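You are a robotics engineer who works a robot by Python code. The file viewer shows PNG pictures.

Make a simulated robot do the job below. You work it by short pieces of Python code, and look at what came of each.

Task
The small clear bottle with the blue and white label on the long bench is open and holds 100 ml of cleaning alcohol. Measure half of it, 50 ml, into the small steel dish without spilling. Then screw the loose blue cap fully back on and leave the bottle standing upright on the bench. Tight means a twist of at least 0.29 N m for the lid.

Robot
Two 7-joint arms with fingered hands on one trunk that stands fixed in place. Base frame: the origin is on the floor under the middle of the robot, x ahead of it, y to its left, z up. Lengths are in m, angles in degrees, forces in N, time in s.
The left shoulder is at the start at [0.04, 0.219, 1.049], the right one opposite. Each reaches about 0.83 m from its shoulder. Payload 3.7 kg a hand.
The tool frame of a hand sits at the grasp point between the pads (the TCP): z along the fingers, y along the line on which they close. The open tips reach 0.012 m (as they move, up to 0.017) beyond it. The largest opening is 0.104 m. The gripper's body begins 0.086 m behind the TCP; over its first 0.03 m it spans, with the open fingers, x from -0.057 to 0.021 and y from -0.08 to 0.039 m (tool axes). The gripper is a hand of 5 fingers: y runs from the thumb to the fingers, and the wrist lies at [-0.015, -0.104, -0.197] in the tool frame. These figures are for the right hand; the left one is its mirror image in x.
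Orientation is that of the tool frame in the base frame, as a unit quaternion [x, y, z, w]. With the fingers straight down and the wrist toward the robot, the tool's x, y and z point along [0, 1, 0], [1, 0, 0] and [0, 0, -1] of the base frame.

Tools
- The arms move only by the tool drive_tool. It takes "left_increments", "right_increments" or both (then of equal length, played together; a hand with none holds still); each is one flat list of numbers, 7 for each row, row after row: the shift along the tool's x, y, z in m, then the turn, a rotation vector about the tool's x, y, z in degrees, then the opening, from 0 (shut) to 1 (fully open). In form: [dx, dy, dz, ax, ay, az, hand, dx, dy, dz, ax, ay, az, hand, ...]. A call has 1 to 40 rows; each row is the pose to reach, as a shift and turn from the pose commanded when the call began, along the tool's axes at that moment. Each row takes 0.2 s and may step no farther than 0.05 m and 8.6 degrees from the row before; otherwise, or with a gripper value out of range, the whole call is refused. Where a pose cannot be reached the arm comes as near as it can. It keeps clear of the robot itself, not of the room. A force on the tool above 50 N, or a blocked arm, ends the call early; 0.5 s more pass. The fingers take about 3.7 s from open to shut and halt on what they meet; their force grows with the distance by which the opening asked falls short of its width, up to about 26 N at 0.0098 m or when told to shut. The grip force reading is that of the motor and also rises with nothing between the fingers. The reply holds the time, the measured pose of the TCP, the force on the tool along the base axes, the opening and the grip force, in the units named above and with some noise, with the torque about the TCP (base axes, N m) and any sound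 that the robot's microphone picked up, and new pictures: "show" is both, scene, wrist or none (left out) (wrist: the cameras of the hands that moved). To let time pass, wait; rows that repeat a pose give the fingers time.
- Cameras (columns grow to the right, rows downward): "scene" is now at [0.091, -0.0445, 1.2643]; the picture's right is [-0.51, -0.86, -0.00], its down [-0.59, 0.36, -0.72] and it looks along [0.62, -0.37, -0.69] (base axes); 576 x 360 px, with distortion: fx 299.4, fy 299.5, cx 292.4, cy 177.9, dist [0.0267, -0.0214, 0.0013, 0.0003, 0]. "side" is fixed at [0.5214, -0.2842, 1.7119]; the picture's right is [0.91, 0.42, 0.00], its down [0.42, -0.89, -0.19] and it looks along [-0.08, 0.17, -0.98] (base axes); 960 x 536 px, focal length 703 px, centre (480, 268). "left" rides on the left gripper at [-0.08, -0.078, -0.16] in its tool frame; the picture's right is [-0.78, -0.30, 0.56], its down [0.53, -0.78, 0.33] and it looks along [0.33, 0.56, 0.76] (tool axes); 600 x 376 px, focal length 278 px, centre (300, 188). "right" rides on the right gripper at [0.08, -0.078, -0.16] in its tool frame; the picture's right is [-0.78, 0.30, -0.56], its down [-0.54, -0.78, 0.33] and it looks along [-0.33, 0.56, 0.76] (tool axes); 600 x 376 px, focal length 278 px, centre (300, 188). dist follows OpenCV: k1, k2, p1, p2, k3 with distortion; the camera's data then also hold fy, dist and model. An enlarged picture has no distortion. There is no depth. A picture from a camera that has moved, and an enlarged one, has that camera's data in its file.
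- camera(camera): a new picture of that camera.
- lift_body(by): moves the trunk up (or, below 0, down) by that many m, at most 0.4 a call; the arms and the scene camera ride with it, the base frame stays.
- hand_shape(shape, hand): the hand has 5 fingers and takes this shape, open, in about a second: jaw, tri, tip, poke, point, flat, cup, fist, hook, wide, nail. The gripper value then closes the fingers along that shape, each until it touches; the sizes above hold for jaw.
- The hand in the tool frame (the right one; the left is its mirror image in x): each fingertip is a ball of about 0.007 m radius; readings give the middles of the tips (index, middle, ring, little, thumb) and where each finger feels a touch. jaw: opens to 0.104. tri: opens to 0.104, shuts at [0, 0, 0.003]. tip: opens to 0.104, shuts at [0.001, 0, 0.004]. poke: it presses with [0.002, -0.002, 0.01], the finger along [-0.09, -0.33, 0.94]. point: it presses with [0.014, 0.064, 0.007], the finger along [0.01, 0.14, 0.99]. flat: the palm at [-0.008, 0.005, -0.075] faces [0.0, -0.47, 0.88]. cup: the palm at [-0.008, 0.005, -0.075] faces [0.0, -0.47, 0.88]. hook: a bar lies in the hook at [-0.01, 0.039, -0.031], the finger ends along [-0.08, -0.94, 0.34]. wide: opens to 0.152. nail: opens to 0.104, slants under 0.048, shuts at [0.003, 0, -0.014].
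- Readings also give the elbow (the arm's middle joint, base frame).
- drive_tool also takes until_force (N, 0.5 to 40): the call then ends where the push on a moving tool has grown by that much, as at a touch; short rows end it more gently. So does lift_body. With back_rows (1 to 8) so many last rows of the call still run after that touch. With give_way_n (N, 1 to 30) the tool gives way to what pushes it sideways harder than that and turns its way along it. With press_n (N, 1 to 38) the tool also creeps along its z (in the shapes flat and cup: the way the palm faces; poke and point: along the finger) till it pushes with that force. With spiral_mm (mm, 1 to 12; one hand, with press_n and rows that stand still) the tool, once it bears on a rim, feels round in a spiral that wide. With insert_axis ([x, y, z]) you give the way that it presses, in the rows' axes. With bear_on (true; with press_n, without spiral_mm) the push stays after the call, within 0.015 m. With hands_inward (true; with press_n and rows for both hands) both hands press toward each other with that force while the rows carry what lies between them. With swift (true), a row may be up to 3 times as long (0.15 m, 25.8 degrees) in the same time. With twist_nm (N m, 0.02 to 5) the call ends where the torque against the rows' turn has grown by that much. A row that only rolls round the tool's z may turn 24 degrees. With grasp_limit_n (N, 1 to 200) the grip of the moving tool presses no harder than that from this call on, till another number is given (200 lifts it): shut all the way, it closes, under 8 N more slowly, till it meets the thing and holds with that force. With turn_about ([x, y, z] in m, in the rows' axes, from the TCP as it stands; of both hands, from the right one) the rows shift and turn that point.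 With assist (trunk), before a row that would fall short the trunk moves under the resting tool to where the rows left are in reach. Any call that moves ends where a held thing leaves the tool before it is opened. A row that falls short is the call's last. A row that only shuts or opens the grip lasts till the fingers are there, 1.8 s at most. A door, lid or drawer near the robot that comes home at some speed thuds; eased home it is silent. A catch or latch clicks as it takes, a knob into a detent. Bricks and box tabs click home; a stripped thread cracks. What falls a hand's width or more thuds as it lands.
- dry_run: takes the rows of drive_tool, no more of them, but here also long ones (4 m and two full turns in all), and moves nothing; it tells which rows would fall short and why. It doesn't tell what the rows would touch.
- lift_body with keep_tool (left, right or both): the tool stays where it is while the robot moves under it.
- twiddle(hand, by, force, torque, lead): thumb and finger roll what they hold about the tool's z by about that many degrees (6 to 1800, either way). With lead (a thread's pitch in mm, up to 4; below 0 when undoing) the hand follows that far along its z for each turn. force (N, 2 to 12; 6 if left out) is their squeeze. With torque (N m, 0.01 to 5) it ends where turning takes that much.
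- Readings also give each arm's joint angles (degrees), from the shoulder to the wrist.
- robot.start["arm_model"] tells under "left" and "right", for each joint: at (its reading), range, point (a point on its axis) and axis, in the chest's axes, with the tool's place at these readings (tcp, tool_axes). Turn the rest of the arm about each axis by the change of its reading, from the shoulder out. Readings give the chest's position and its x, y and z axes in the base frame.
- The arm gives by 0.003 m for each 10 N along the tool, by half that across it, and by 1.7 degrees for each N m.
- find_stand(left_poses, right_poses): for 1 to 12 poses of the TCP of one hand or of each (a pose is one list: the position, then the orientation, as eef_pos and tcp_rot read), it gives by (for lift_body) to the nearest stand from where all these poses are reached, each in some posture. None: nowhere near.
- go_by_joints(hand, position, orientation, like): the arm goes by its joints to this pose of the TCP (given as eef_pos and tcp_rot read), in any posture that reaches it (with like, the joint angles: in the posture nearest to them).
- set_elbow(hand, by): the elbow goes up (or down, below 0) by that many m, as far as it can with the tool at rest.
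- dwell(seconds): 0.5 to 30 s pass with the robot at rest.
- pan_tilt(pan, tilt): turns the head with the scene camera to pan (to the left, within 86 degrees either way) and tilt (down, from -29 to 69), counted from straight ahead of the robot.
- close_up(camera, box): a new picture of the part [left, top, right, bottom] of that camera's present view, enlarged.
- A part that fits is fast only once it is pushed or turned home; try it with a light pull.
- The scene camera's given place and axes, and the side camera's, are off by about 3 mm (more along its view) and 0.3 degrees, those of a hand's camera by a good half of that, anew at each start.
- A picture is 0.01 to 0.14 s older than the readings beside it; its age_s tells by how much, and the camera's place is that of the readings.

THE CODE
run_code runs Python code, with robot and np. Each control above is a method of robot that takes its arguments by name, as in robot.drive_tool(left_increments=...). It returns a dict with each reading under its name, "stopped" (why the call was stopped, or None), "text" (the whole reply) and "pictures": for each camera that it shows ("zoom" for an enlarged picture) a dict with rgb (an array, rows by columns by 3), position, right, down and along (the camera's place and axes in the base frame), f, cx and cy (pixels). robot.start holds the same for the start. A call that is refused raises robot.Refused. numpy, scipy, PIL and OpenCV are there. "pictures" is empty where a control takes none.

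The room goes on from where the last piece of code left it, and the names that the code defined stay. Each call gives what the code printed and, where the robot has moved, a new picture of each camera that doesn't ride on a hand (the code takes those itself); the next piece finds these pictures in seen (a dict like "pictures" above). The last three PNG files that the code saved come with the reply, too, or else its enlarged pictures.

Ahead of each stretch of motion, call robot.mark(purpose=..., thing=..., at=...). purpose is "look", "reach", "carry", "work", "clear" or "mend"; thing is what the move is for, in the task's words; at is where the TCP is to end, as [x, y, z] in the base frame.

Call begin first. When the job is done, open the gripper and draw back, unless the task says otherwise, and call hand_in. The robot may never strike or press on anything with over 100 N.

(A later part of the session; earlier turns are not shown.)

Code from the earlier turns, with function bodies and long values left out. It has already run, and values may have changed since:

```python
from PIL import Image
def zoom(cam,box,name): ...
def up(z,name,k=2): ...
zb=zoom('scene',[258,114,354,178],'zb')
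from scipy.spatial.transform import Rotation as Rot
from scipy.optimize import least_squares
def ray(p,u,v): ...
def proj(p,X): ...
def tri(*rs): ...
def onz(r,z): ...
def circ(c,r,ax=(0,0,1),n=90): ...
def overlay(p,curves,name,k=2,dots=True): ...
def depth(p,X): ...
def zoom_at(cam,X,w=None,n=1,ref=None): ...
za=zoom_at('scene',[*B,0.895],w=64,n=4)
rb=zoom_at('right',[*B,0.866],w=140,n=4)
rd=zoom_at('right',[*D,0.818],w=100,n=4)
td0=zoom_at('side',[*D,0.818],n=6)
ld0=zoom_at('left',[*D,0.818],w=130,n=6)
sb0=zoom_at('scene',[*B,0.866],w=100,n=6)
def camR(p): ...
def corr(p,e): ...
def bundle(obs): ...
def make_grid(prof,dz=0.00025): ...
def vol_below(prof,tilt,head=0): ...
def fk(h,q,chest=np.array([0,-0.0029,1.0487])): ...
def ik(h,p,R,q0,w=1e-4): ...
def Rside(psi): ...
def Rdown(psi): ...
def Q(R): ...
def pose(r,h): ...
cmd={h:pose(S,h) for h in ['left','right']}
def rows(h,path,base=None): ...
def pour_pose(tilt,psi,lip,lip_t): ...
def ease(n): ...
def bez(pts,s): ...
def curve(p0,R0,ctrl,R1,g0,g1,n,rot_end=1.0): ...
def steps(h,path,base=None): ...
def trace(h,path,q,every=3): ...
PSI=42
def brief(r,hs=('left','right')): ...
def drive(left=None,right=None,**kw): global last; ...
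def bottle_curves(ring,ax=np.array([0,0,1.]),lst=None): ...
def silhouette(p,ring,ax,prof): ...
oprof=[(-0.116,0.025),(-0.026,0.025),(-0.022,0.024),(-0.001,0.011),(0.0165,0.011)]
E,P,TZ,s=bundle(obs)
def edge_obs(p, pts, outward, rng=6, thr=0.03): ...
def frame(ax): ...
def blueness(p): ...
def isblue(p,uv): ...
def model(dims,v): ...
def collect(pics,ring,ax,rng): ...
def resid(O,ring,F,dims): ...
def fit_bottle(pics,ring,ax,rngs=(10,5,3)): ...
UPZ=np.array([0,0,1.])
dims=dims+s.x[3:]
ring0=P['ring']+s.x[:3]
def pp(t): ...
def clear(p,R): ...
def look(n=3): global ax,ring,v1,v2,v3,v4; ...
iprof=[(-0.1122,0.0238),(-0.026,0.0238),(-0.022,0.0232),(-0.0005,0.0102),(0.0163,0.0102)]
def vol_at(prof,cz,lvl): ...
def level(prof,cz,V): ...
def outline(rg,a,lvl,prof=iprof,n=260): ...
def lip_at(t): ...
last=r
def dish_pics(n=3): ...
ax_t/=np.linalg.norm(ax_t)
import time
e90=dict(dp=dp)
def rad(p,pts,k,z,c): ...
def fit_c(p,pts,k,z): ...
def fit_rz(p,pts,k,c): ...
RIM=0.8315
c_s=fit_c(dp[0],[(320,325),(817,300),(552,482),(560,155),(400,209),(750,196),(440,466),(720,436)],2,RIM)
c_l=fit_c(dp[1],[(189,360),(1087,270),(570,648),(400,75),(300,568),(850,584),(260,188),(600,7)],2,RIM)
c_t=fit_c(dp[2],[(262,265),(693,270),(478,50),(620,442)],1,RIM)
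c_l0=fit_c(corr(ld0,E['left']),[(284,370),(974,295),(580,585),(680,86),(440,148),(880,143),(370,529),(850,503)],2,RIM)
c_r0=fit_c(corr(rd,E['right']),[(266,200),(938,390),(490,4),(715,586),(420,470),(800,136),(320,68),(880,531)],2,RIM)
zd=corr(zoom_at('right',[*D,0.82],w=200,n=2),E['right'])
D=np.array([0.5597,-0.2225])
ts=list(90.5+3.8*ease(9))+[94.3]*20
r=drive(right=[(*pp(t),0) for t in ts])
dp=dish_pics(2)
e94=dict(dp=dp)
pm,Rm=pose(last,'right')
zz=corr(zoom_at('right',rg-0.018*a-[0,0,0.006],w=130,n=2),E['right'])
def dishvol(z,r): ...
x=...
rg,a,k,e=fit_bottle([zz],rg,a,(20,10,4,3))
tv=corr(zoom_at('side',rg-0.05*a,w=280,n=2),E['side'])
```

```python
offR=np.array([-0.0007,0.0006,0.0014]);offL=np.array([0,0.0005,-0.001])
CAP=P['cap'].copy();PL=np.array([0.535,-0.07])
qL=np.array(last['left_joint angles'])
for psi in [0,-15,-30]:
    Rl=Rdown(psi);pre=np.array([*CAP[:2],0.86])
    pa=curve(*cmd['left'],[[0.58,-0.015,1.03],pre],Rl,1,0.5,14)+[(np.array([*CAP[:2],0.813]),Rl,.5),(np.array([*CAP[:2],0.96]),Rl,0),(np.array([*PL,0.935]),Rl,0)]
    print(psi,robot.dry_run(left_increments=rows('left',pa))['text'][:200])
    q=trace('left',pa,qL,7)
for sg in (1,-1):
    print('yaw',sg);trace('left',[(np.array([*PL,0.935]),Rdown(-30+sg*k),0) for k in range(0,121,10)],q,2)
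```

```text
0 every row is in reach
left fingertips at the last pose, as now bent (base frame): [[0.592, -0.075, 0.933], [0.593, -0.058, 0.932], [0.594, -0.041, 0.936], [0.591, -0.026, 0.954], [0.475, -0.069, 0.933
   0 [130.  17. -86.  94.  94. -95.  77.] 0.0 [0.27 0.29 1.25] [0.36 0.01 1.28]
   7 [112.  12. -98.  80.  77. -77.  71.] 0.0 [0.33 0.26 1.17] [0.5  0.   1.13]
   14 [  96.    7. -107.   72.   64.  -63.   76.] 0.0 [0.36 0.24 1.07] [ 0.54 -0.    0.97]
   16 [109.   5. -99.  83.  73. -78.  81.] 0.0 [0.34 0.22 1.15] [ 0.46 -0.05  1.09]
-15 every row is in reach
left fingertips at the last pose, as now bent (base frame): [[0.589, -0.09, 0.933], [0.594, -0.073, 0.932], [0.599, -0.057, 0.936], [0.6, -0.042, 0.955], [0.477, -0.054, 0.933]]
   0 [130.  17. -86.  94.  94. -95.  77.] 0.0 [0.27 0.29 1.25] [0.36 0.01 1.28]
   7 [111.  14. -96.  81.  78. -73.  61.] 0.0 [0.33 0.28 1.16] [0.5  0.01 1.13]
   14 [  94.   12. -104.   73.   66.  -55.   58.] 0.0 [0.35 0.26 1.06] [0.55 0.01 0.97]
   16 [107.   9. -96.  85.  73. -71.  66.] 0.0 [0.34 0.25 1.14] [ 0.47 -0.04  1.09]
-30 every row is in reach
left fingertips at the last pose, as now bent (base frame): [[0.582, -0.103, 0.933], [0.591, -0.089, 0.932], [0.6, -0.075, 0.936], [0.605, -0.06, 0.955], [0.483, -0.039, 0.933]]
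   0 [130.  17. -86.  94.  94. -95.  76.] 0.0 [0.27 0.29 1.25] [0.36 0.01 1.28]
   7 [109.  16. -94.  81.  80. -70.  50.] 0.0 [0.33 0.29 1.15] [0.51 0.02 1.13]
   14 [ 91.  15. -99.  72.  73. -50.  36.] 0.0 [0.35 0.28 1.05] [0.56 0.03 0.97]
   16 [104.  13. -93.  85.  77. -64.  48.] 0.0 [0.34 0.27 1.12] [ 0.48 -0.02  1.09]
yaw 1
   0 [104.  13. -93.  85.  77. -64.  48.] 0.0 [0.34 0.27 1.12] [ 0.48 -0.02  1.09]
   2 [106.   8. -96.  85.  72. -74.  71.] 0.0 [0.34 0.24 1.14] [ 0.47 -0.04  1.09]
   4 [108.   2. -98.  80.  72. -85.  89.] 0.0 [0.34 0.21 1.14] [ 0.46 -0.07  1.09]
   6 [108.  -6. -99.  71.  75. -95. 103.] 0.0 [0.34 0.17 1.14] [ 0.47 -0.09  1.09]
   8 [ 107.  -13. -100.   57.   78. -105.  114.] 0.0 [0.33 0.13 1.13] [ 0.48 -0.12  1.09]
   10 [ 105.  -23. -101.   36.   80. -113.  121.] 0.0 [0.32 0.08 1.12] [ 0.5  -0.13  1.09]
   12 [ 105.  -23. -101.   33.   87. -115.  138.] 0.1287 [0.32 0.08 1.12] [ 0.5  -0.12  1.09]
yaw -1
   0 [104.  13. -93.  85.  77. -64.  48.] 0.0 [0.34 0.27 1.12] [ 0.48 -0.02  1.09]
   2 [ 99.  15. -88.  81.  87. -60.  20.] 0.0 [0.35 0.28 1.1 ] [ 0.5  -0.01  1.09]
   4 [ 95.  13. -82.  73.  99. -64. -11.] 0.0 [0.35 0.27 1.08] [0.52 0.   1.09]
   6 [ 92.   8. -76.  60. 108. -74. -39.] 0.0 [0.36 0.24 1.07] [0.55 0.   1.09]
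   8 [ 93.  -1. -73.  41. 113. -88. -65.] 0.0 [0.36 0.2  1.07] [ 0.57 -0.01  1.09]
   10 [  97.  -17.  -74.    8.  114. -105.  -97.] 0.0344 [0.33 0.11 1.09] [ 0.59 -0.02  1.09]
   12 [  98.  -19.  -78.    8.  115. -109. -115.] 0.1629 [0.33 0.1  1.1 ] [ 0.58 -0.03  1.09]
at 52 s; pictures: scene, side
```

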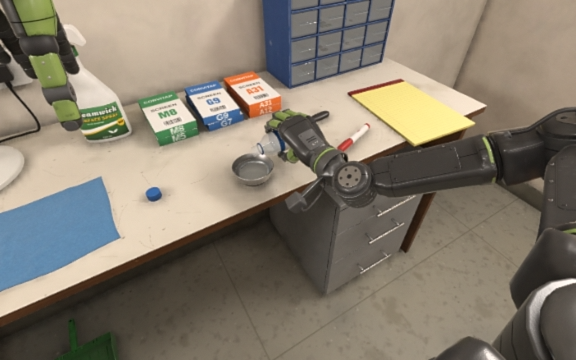

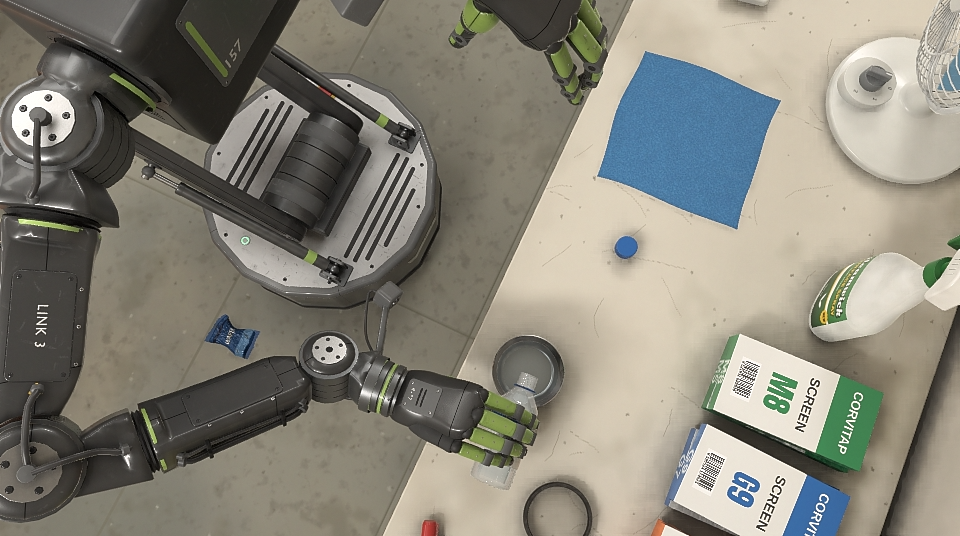

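```python
ax_t=np.array([0.9985,0.053,0.002]);ax_t/=np.linalg.norm(ax_t);ring_t=np.array([0.041,0.0015,-0.0018])
def upright(psi):
    R=Rside(psi);a=R@ax_t;v=np.cross(a,UPZ);return Rot.from_rotvec(v/np.linalg.norm(v)*np.arcsin(np.linalg.norm(v))).as_matrix()@R
bpts=np.concatenate([circ(ring_t+ax_t*dz,np.interp(dz,*zip(*oprof)),ax_t,24) for dz in np.linspace(-0.116,0.0163,40)])
pe=np.array([0.555,-0.262,0.928]);Re=upright(PSI)
Rfix=Rot.from_matrix(Re@Rside(PSI).T).as_rotvec()
path=[]
for s_ in ease(28):
    t=94.3*(1-s_)
    if t>=75: path.append((*pp(t),0))
    else:
        u=1-t/75;pa=pp(75)[0]
        path.append((bez([pa,pa+[0,0,0.018],pe+[0.004,-0.015,-0.012],pe],u),Rot.from_rotvec(Rfix*u).as_matrix()@pp(t)[1],0))
print(steps('right',path),np.min([clear(p,R) for p,R,_ in path],axis=0))
cl=np.min([clear(p,R) for p,R,_ in path],axis=0)
assert cl.min()>0.006
robot.mark(purpose='work',thing='end the pour, small clear bottle back upright',at=pe.tolist())
r=drive(right=path)
time.sleep(2)
pm,Rm=pose(last,'right');ring=pm+Rm@ring_t;ax=Rm@ax_t
def bpics(n=2):
    return [corr(zoom_at('right',ring-0.02*ax,w=220,n=n),E['right']),corr(zoom_at('scene',ring-0.05*ax,w=120,n=n),E['scene']),corr(zoom_at('side',ring-0.03*ax,n=n),E['side']),corr(zoom_at('left',ring-0.05*ax,w=170,n=n),E['left'])]
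V=bpics()
for pics in ([V[0]],V[1:3],V[1:],[V[3]]):
    rg,a,k,e=fit_bottle(pics,ring,ax,(20,10,4,3));print(rg,a,k,e,'tool',Rm.T@(rg-pm),Rm.T@a)
up(V[1],'a');up(V[3],'b')
overlay(V[3],[circ(rg+a*dz,rr,a) for dz,rr in [(dims[0],0.0252),(dims[1],0.0252),(-0.0841,0.0238)]],'c')
```

```text
(np.float64(0.005564235289115146), np.float64(5.115013537084512)) [0.0086 0.0103 0.0181 0.029 ]
t 58.1 stopped None
right [ 0.555  -0.2606  0.9295] err mm [0.  1.4 1.5] deg [-0.1  -0.07 -0.23] F [-0.1, -0.7, 0.0] T [0.01, -0.03, -0.03] w 0.0397 gf 14.8 q [71.1, 72.3, -97.0, 119.8, 142.5, 49.5, 23.9]
[ 0.5548 -0.2599  0.9691] [0.1331 0.0055 0.9911] 159 0.628 tool [0.0395 0.0015 0.0004] [0.9847 0.1391 0.1046]
[ 0.5528 -0.2607  0.9717] [-0.0001 -0.0027  1.    ] 324 0.239 tool [ 0.0423  0.001  -0.0016] [ 0.9984  0.057  -0.0002]
[ 0.5529 -0.2607  0.9716] [ 0.0026 -0.0079  1.    ] 450 0.261 tool [ 0.0421  0.001  -0.0016] [ 0.998   0.0627 -0.0016]
[ 0.5532 -0.2604  0.9711] [ 0.003  -0.0058  1.    ] 134 0.219 tool [ 0.0416  0.001  -0.0012] [0.9981 0.0614 0.    ]
at 58 s; pictures: scene, side, a.png, b.png, c.png
```

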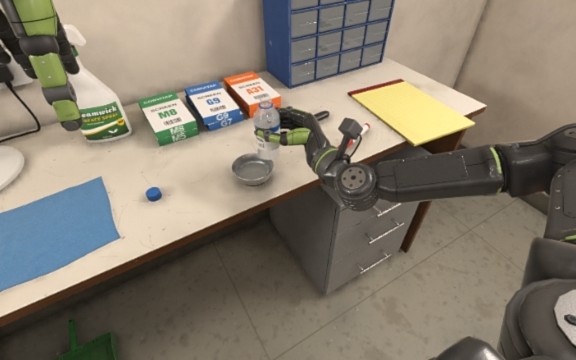

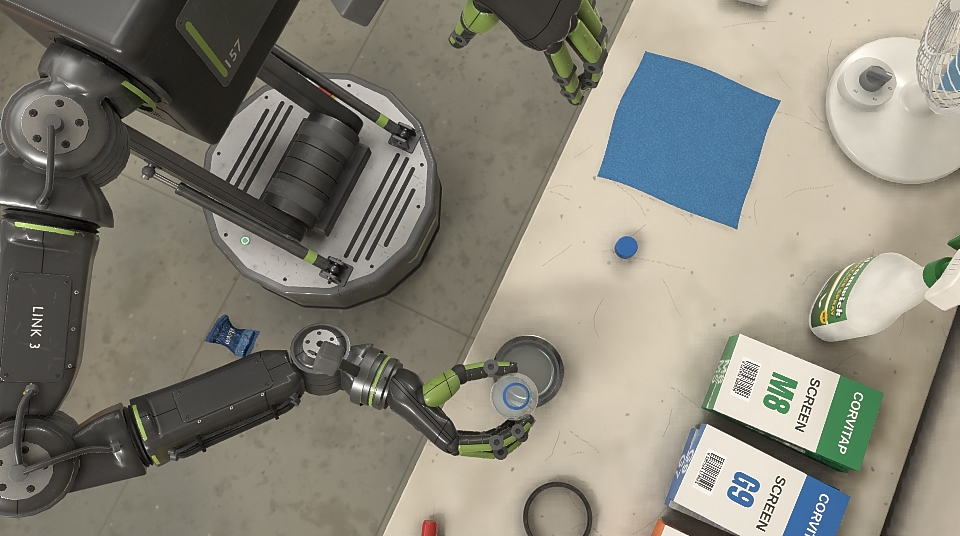

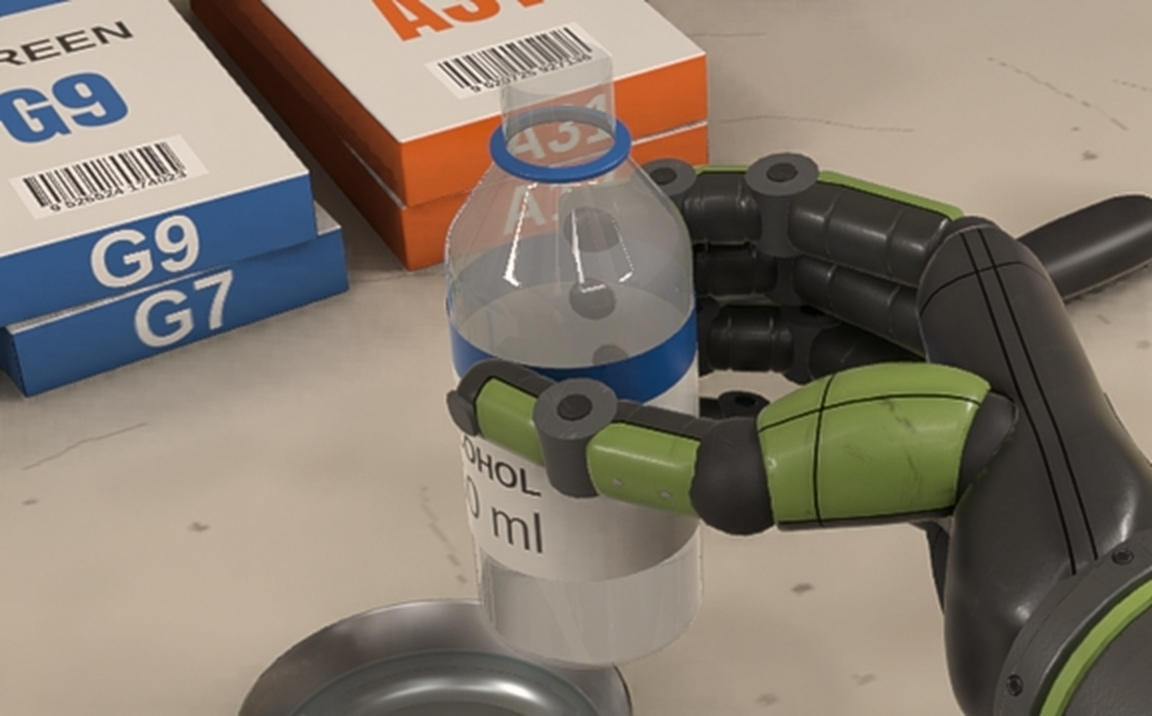

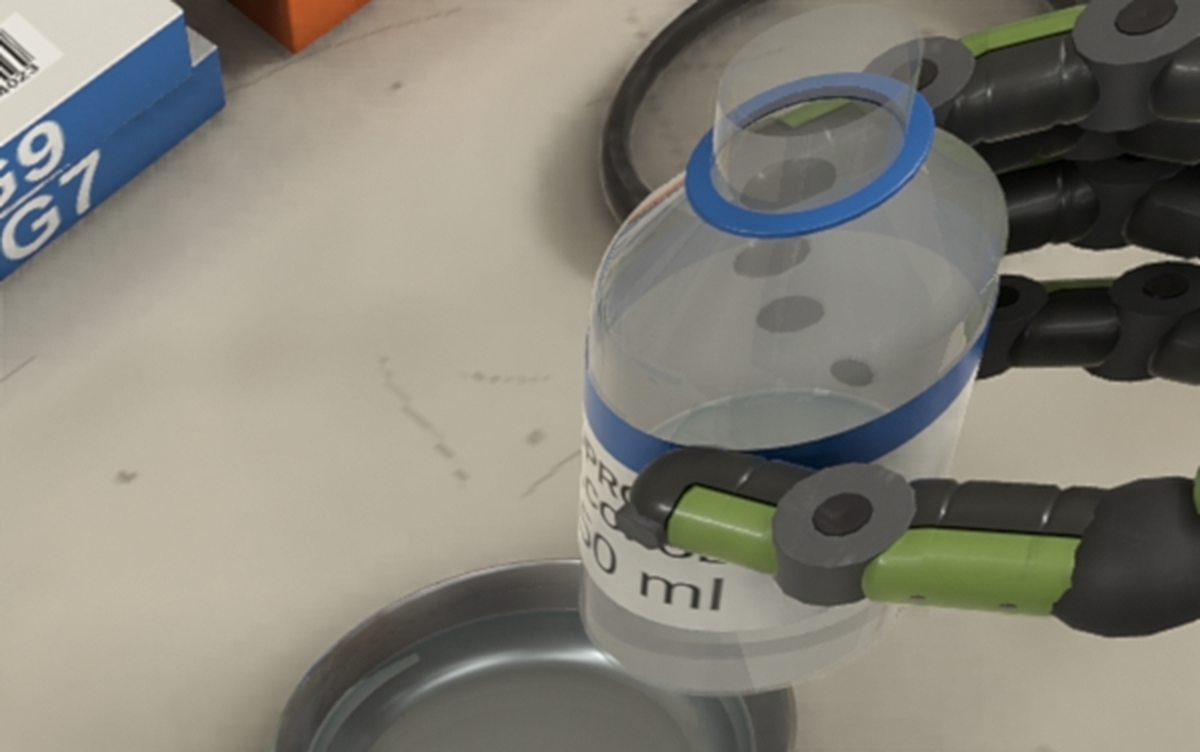

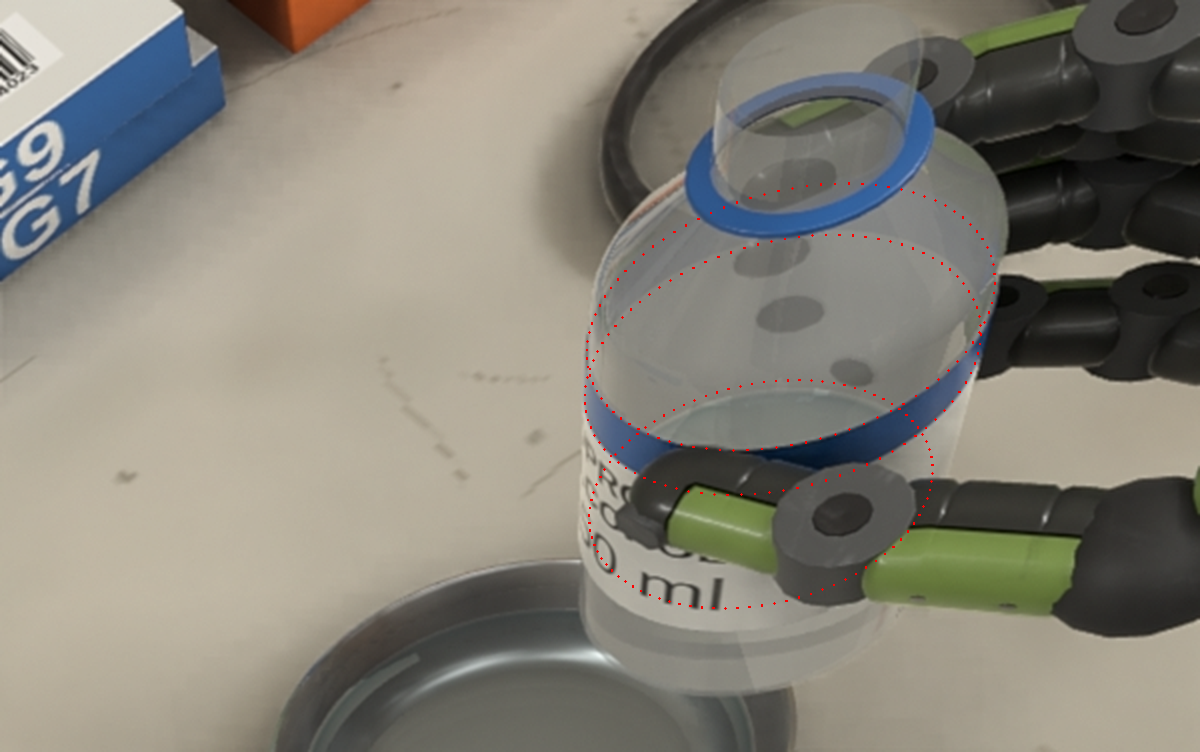

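```python
zl=corr(zoom_at('left',rg-0.085*a,n=4),E['left'])
def enh(p,lo=90,hi=190):
    q=dict(p);q['rgb']=(np.clip((p['flt']-lo)/(hi-lo),0,1)*255).astype(np.uint8);return q
overlay(enh(zl),[circ(rg+a*dz,rr,a,50) for dz,rr in [(-0.0841,0.0238),(-0.116,0.023)]],'a')
zs_=corr(zoom_at('scene',rg-0.1*a,w=70,n=6),E['scene']);up(enh(zs_),'b')
up(V[2],'c',1)
```

```text
at 58 s; pictures: a.png, b.png, c.png
```

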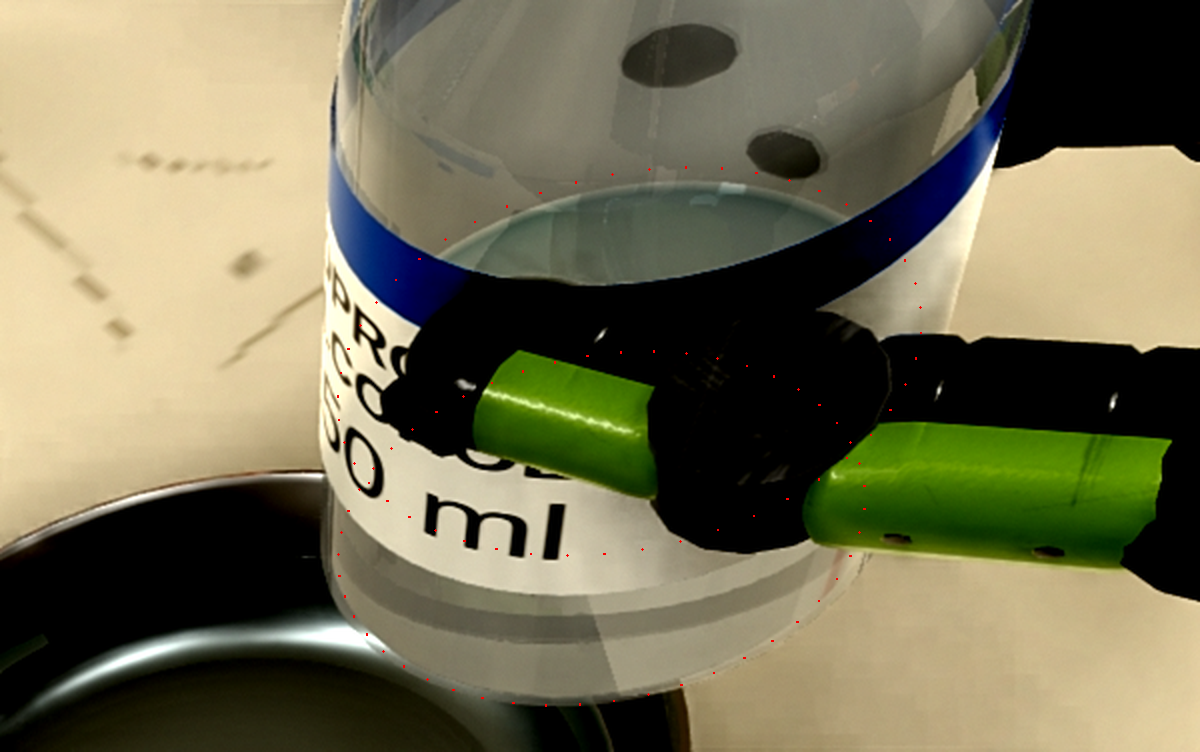

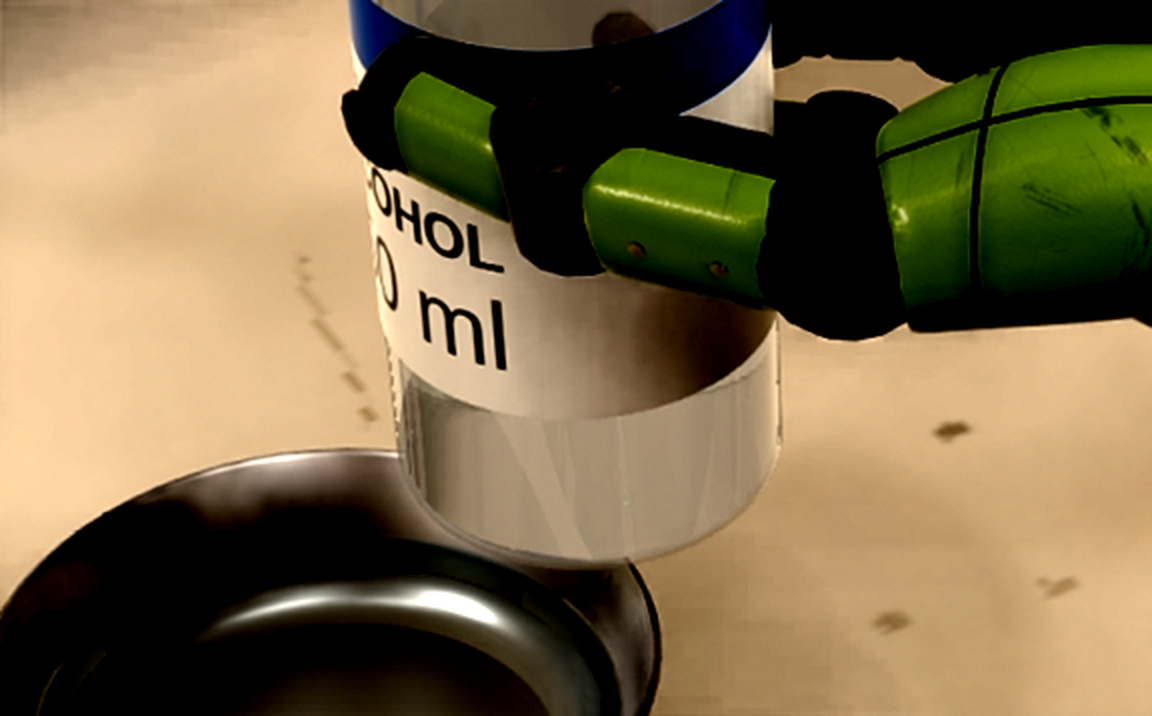

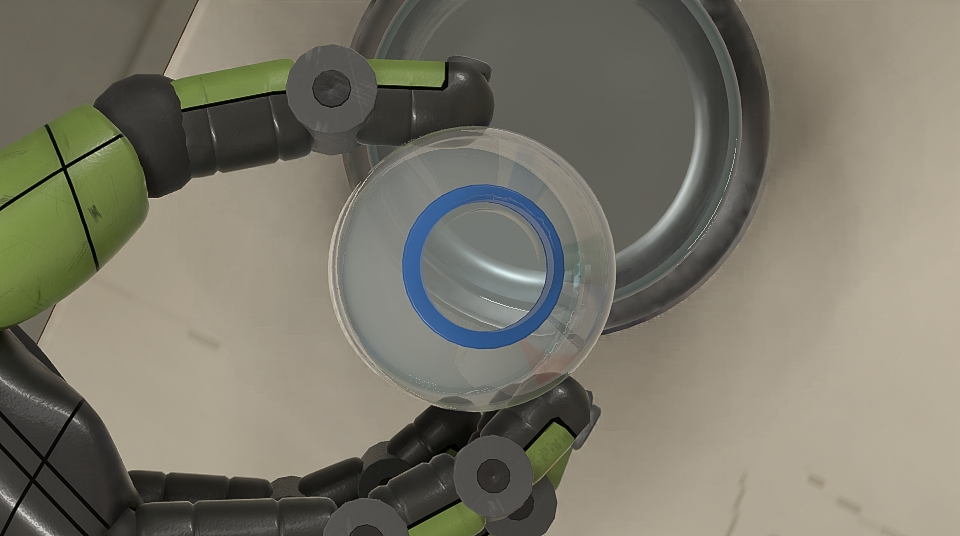

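```python
def lvl_from(p,pts,k,rg,a,r_):
    out=[]
    for u,v in pts:
        o,d=ray(p,u/k,v/k);oo=o-rg;op=oo-a*(oo@a);dp_=d-a*(d@a)
        A_,B_,C_=dp_@dp_,2*op@dp_,op@op-r_**2;t=(-B_+np.sqrt(B_*B_-4*A_*C_))/(2*A_);out.append((oo+t*d)@a)
    return np.array(out)
for r_ in (0.0238,0.0243):
    print(r_,'now',lvl_from(zl,[(445,254),(520,213),(600,189),(680,181),(780,192),(840,215)],2,rg,a,r_))
    print('band low far',lvl_from(V[3],[(700,254),(760,238),(880,235),(930,250)],2,rg,a,0.0252),dims)
print('radius',249*depth(V[2],rg-0.086*a)/V[2]['f']/2)
q=corr(rb,E['right']);im=Image.fromarray(enh(q,80,170)['rgb']).crop((220,80,420,240)).resize((1200,960),Image.LANCZOS);im.save('a.png')
dp=dish_pics(3);up(dp[0],'b');up(dp[1],'c')
```

```text
0.0238 now [-0.0867 -0.0863 -0.0862 -0.0864 -0.0863 -0.0862]
band low far [-0.045  -0.0463 -0.0469 -0.0465] [-0.0358 -0.0478  0.0252  0.0131  0.001 ]
0.0243 now [-0.0876 -0.0871 -0.0869 -0.087  -0.0871 -0.0871]
band low far [-0.045  -0.0463 -0.0469 -0.0465] [-0.0358 -0.0478  0.0252  0.0131  0.001 ]
radius 0.02407319912303246
at 58 s; pictures: a.png, b.png, c.png
```

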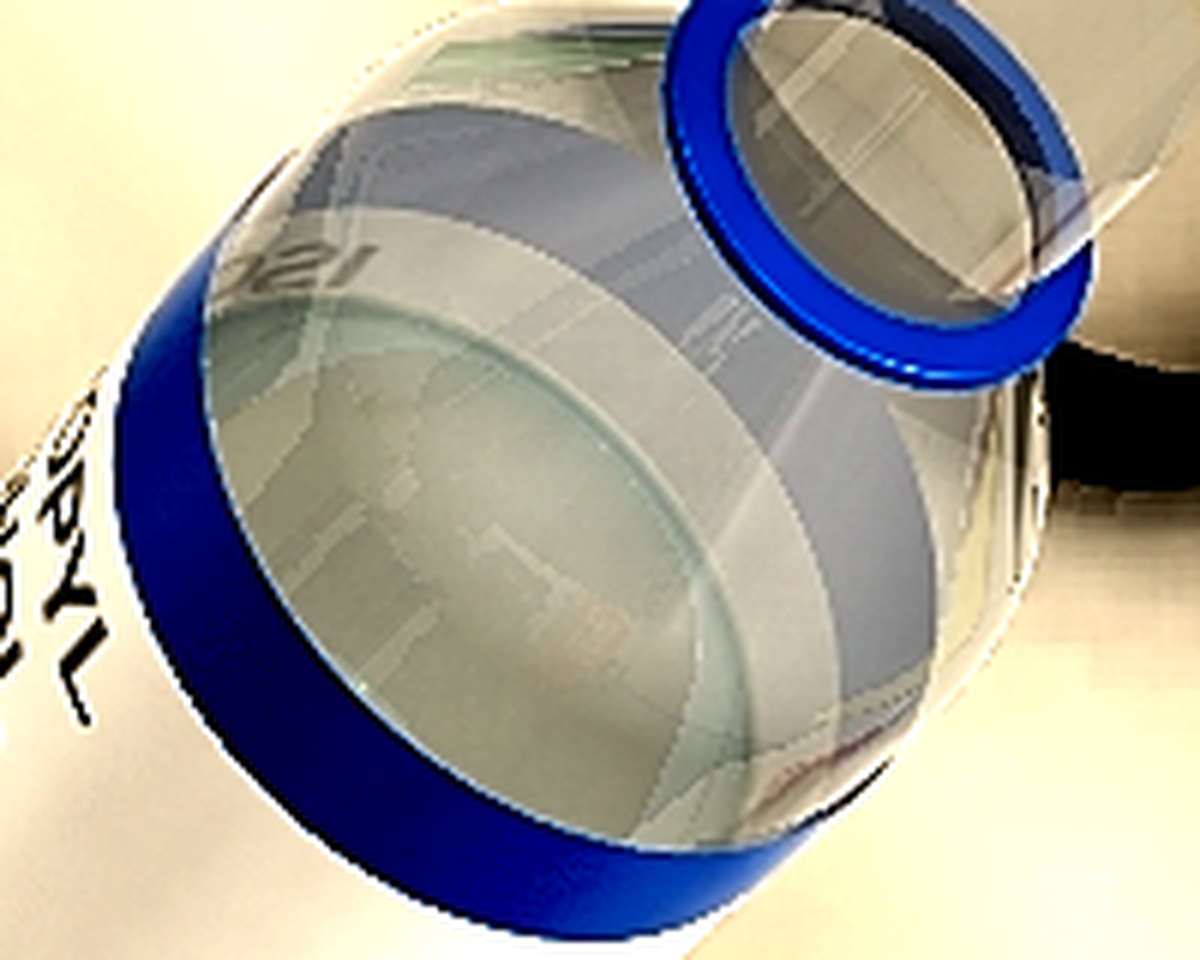

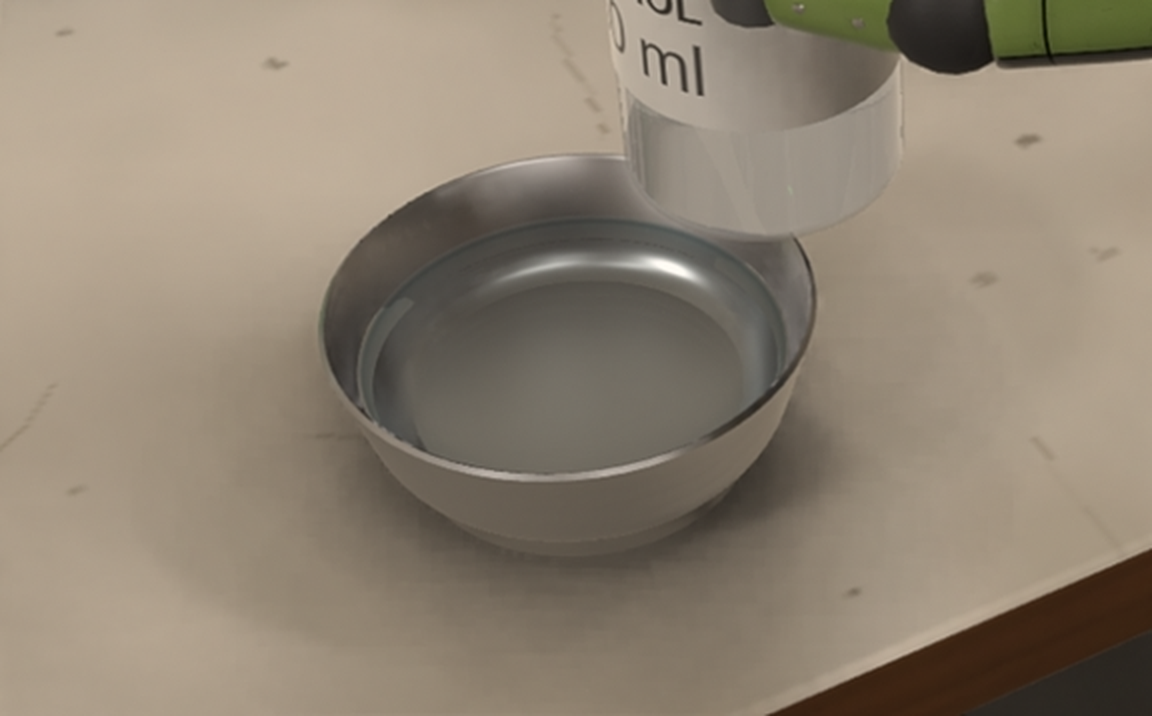

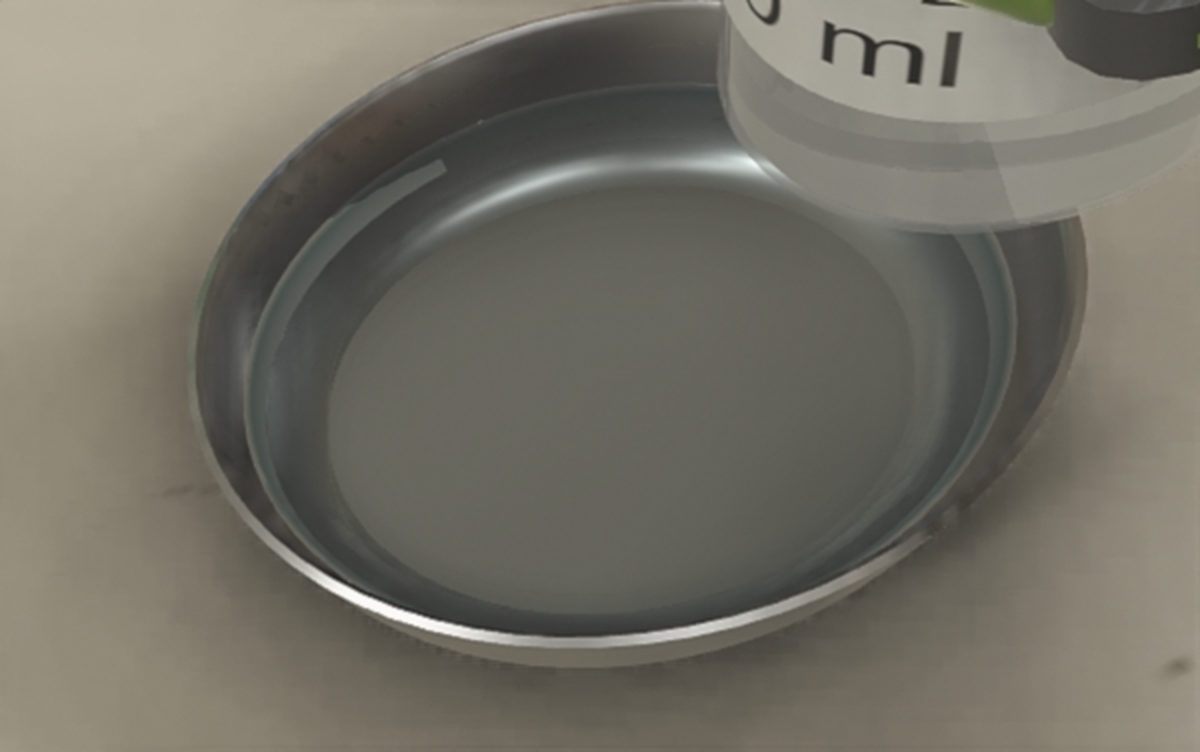

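```python
cr=lambda pts:[(220+u/6,80+v/6) for u,v in pts]
q=corr(rb,E['right'])
for r_ in (0.0238,0.0241):
    print('before',lvl_from(q,cr([(400,305),(500,350),(600,432),(700,560),(750,700)]),1,ring0,UPZ,r_))
    print('before scene',lvl_from(corr(za,E['scene']),[(440,502),(500,480),(570,472),(650,482),(720,512)],2,ring0,UPZ,r_))
print('band',lvl_from(q,cr([(450,220),(600,298),(700,388),(800,530)]),1,ring0,UPZ,0.0252))
x=fit_rz(dp[0],[(356,375),(372,320),(410,279),(470,243),(530,223),(600,217),(680,228),(750,268),(780,310),(787,345)],2,c_s[0][:2]);print(x,dishvol(x[0][1],x[0][0]))
x=fit_rz(dp[1],[(245,400),(265,305),(320,227),(400,162),(490,118),(590,91),(700,83),(1000,250),(1016,330),(1000,410),(950,492),(280,520)],2,c_l[0][:2]);print(x,dishvol(x[0][1],x[0][0]))
# label's lower edge and the bottom as a reference, near side
def lvl_near(p,pts,k,rg,a,r_):
    out=[]
    for u,v in pts:
        o,d=ray(p,u/k,v/k);oo=o-rg;op=oo-a*(oo@a);dp_=d-a*(d@a)
        A_,B_,C_=dp_@dp_,2*op@dp_,op@op-r_**2;t=(-B_-np.sqrt(B_*B_-4*A_*C_))/(2*A_);out.append((oo+t*d)@a)
    return np.array(out)
print('label low now',lvl_near(zl,[(400,558),(480,588),(570,596),(680,580)],2,rg,a,0.0252))
print('label low before',lvl_near(corr(zb,E['scene']),[(570,583),(500,571),(650,568)],2,ring0,UPZ,0.0252))
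q=corr(zoom_at('side',[*D,0.81],w=330,n=2),E['side']);up(q,'a',1)
q=corr(sb0,E['scene']);overlay(enh(q),[circ(ring0+UPZ*dz,rr,UPZ,50) for dz,rr in [(-0.1122,0.024)]],'b')
```

```text
before [-0.0551 -0.0555 -0.0561 -0.0559 -0.0555]
before scene [-0.0554 -0.0552 -0.055  -0.0546 -0.0541]
before [-0.0555 -0.0558 -0.0564 -0.0562 -0.0559]
before scene [-0.0557 -0.0554 -0.0552 -0.0549 -0.0544]
band [-0.0472 -0.0479 -0.0481 -0.0474]
(array([0.0395, 0.8206]), np.float64(0.0004)) 57.287717414118895
(array([0.0397, 0.8207]), np.float64(0.0003)) 57.91734108630105
label low now [-0.0899 -0.0898 -0.0897 -0.0894]
label low before [-0.0899 -0.0911 -0.0899]
at 58 s; pictures: a.png, b.png
```

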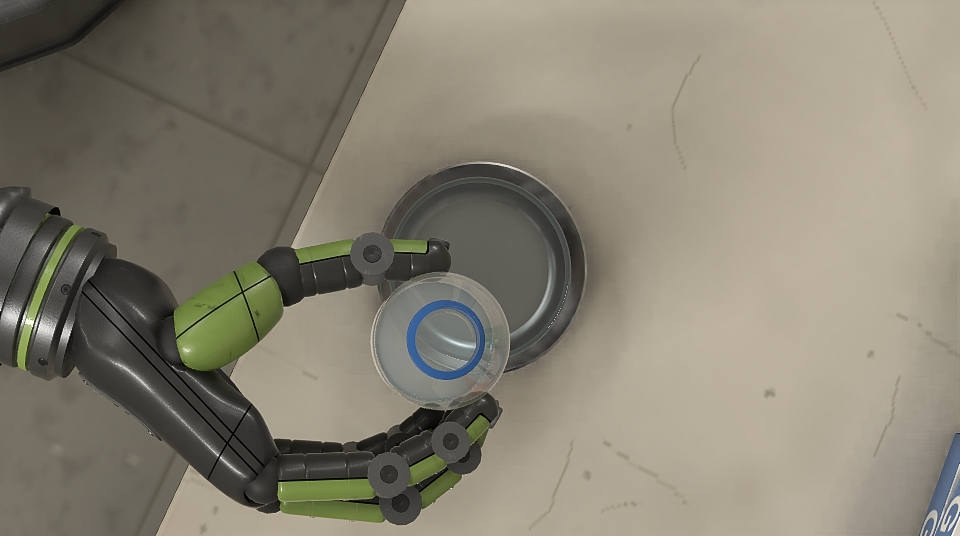

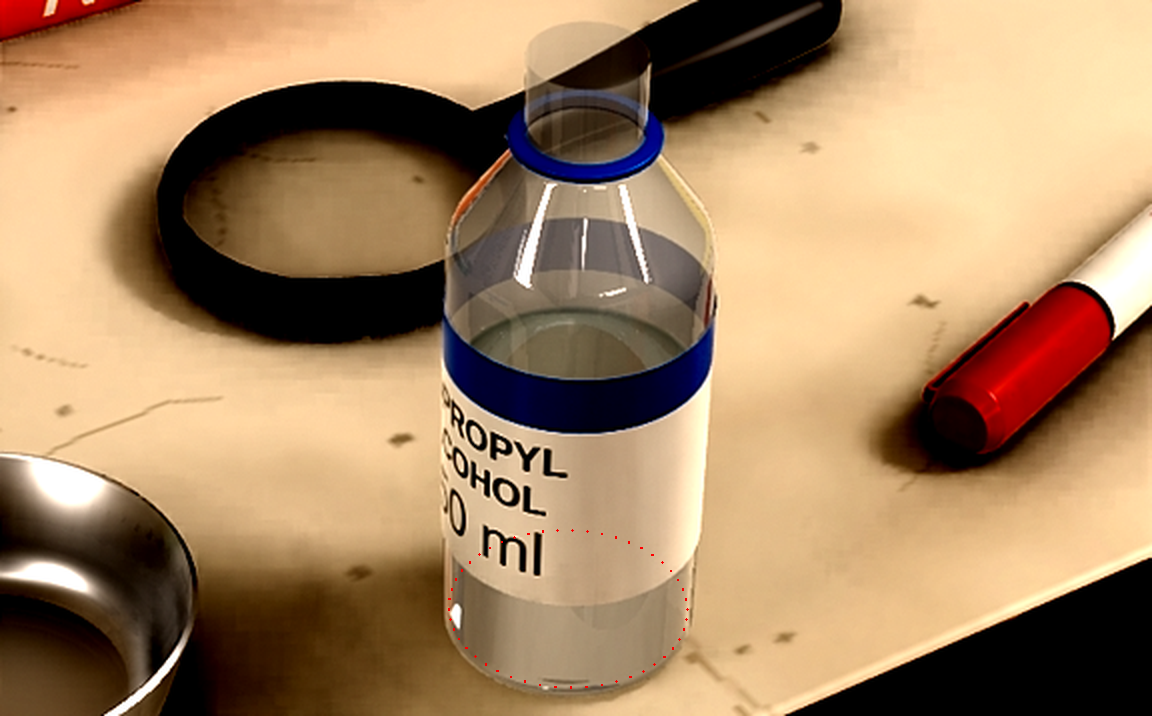

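```python
ring_t=np.array([0.0418,0.001,-0.0016]);ax_t=np.array([0.9983,0.058,0.0]);ax_t/=np.linalg.norm(ax_t)
LP=-15;Rl=Rdown(LP)
pre=np.array([*CAP[:2],0.848])-offL
robot.mark(purpose='reach',thing='loose blue cap',at=pre.tolist())
r=robot.hand_shape(shape='tip',hand='left');print(r['left_fingertips'])
pa=curve(*cmd['left'],[[0.59,-0.015,1.03],pre+[0,0,0.04],pre],Rl,1,0.48,17)
print(steps('left',pa))
r=drive(left=pa,show='wrist');print(r['left_fingertips'])
up(r['pictures']['left'],'l')
lc1=zoom_at('left',CAP+[0,0,0.012],w=200,n=2);up(lc1,'lc')
sc1=zoom_at('scene',CAP+[0,0,0.02],w=100,n=2);up(sc1,'sc')
```

```text
[[-0.0011, 0.0578, 0.0021], [0.0091, -0.0022, -0.0457], [0.0251, -0.0066, -0.0519], [0.037, -0.0083, -0.057], [0.0001, -0.0587, 0.0017]]
(np.float64(0.03605005053355058), np.float64(1.3840655590898934))
t 63.5 stopped None
left [ 0.6091 -0.0178  0.8481] err mm [-1.5  1.  -0.9] deg [ 0.16 -0.02  0.14] F [0.0, -0.3, -0.4] T [0.0, 0.01, -0.01] w 0.0491 gf 0.1 q [97.3, 12.6, -101.7, 75.0, 68.8, -58.6, 56.8]
[[-0.0008, 0.0318, 0.0037], [0.0083, -0.0041, -0.0467], [0.0249, -0.0073, -0.0547], [0.0367, -0.0076, -0.0601], [0.0006, -0.0328, 0.0019]]
at 64 s; pictures: scene, side, l.png, lc.png, sc.png
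```

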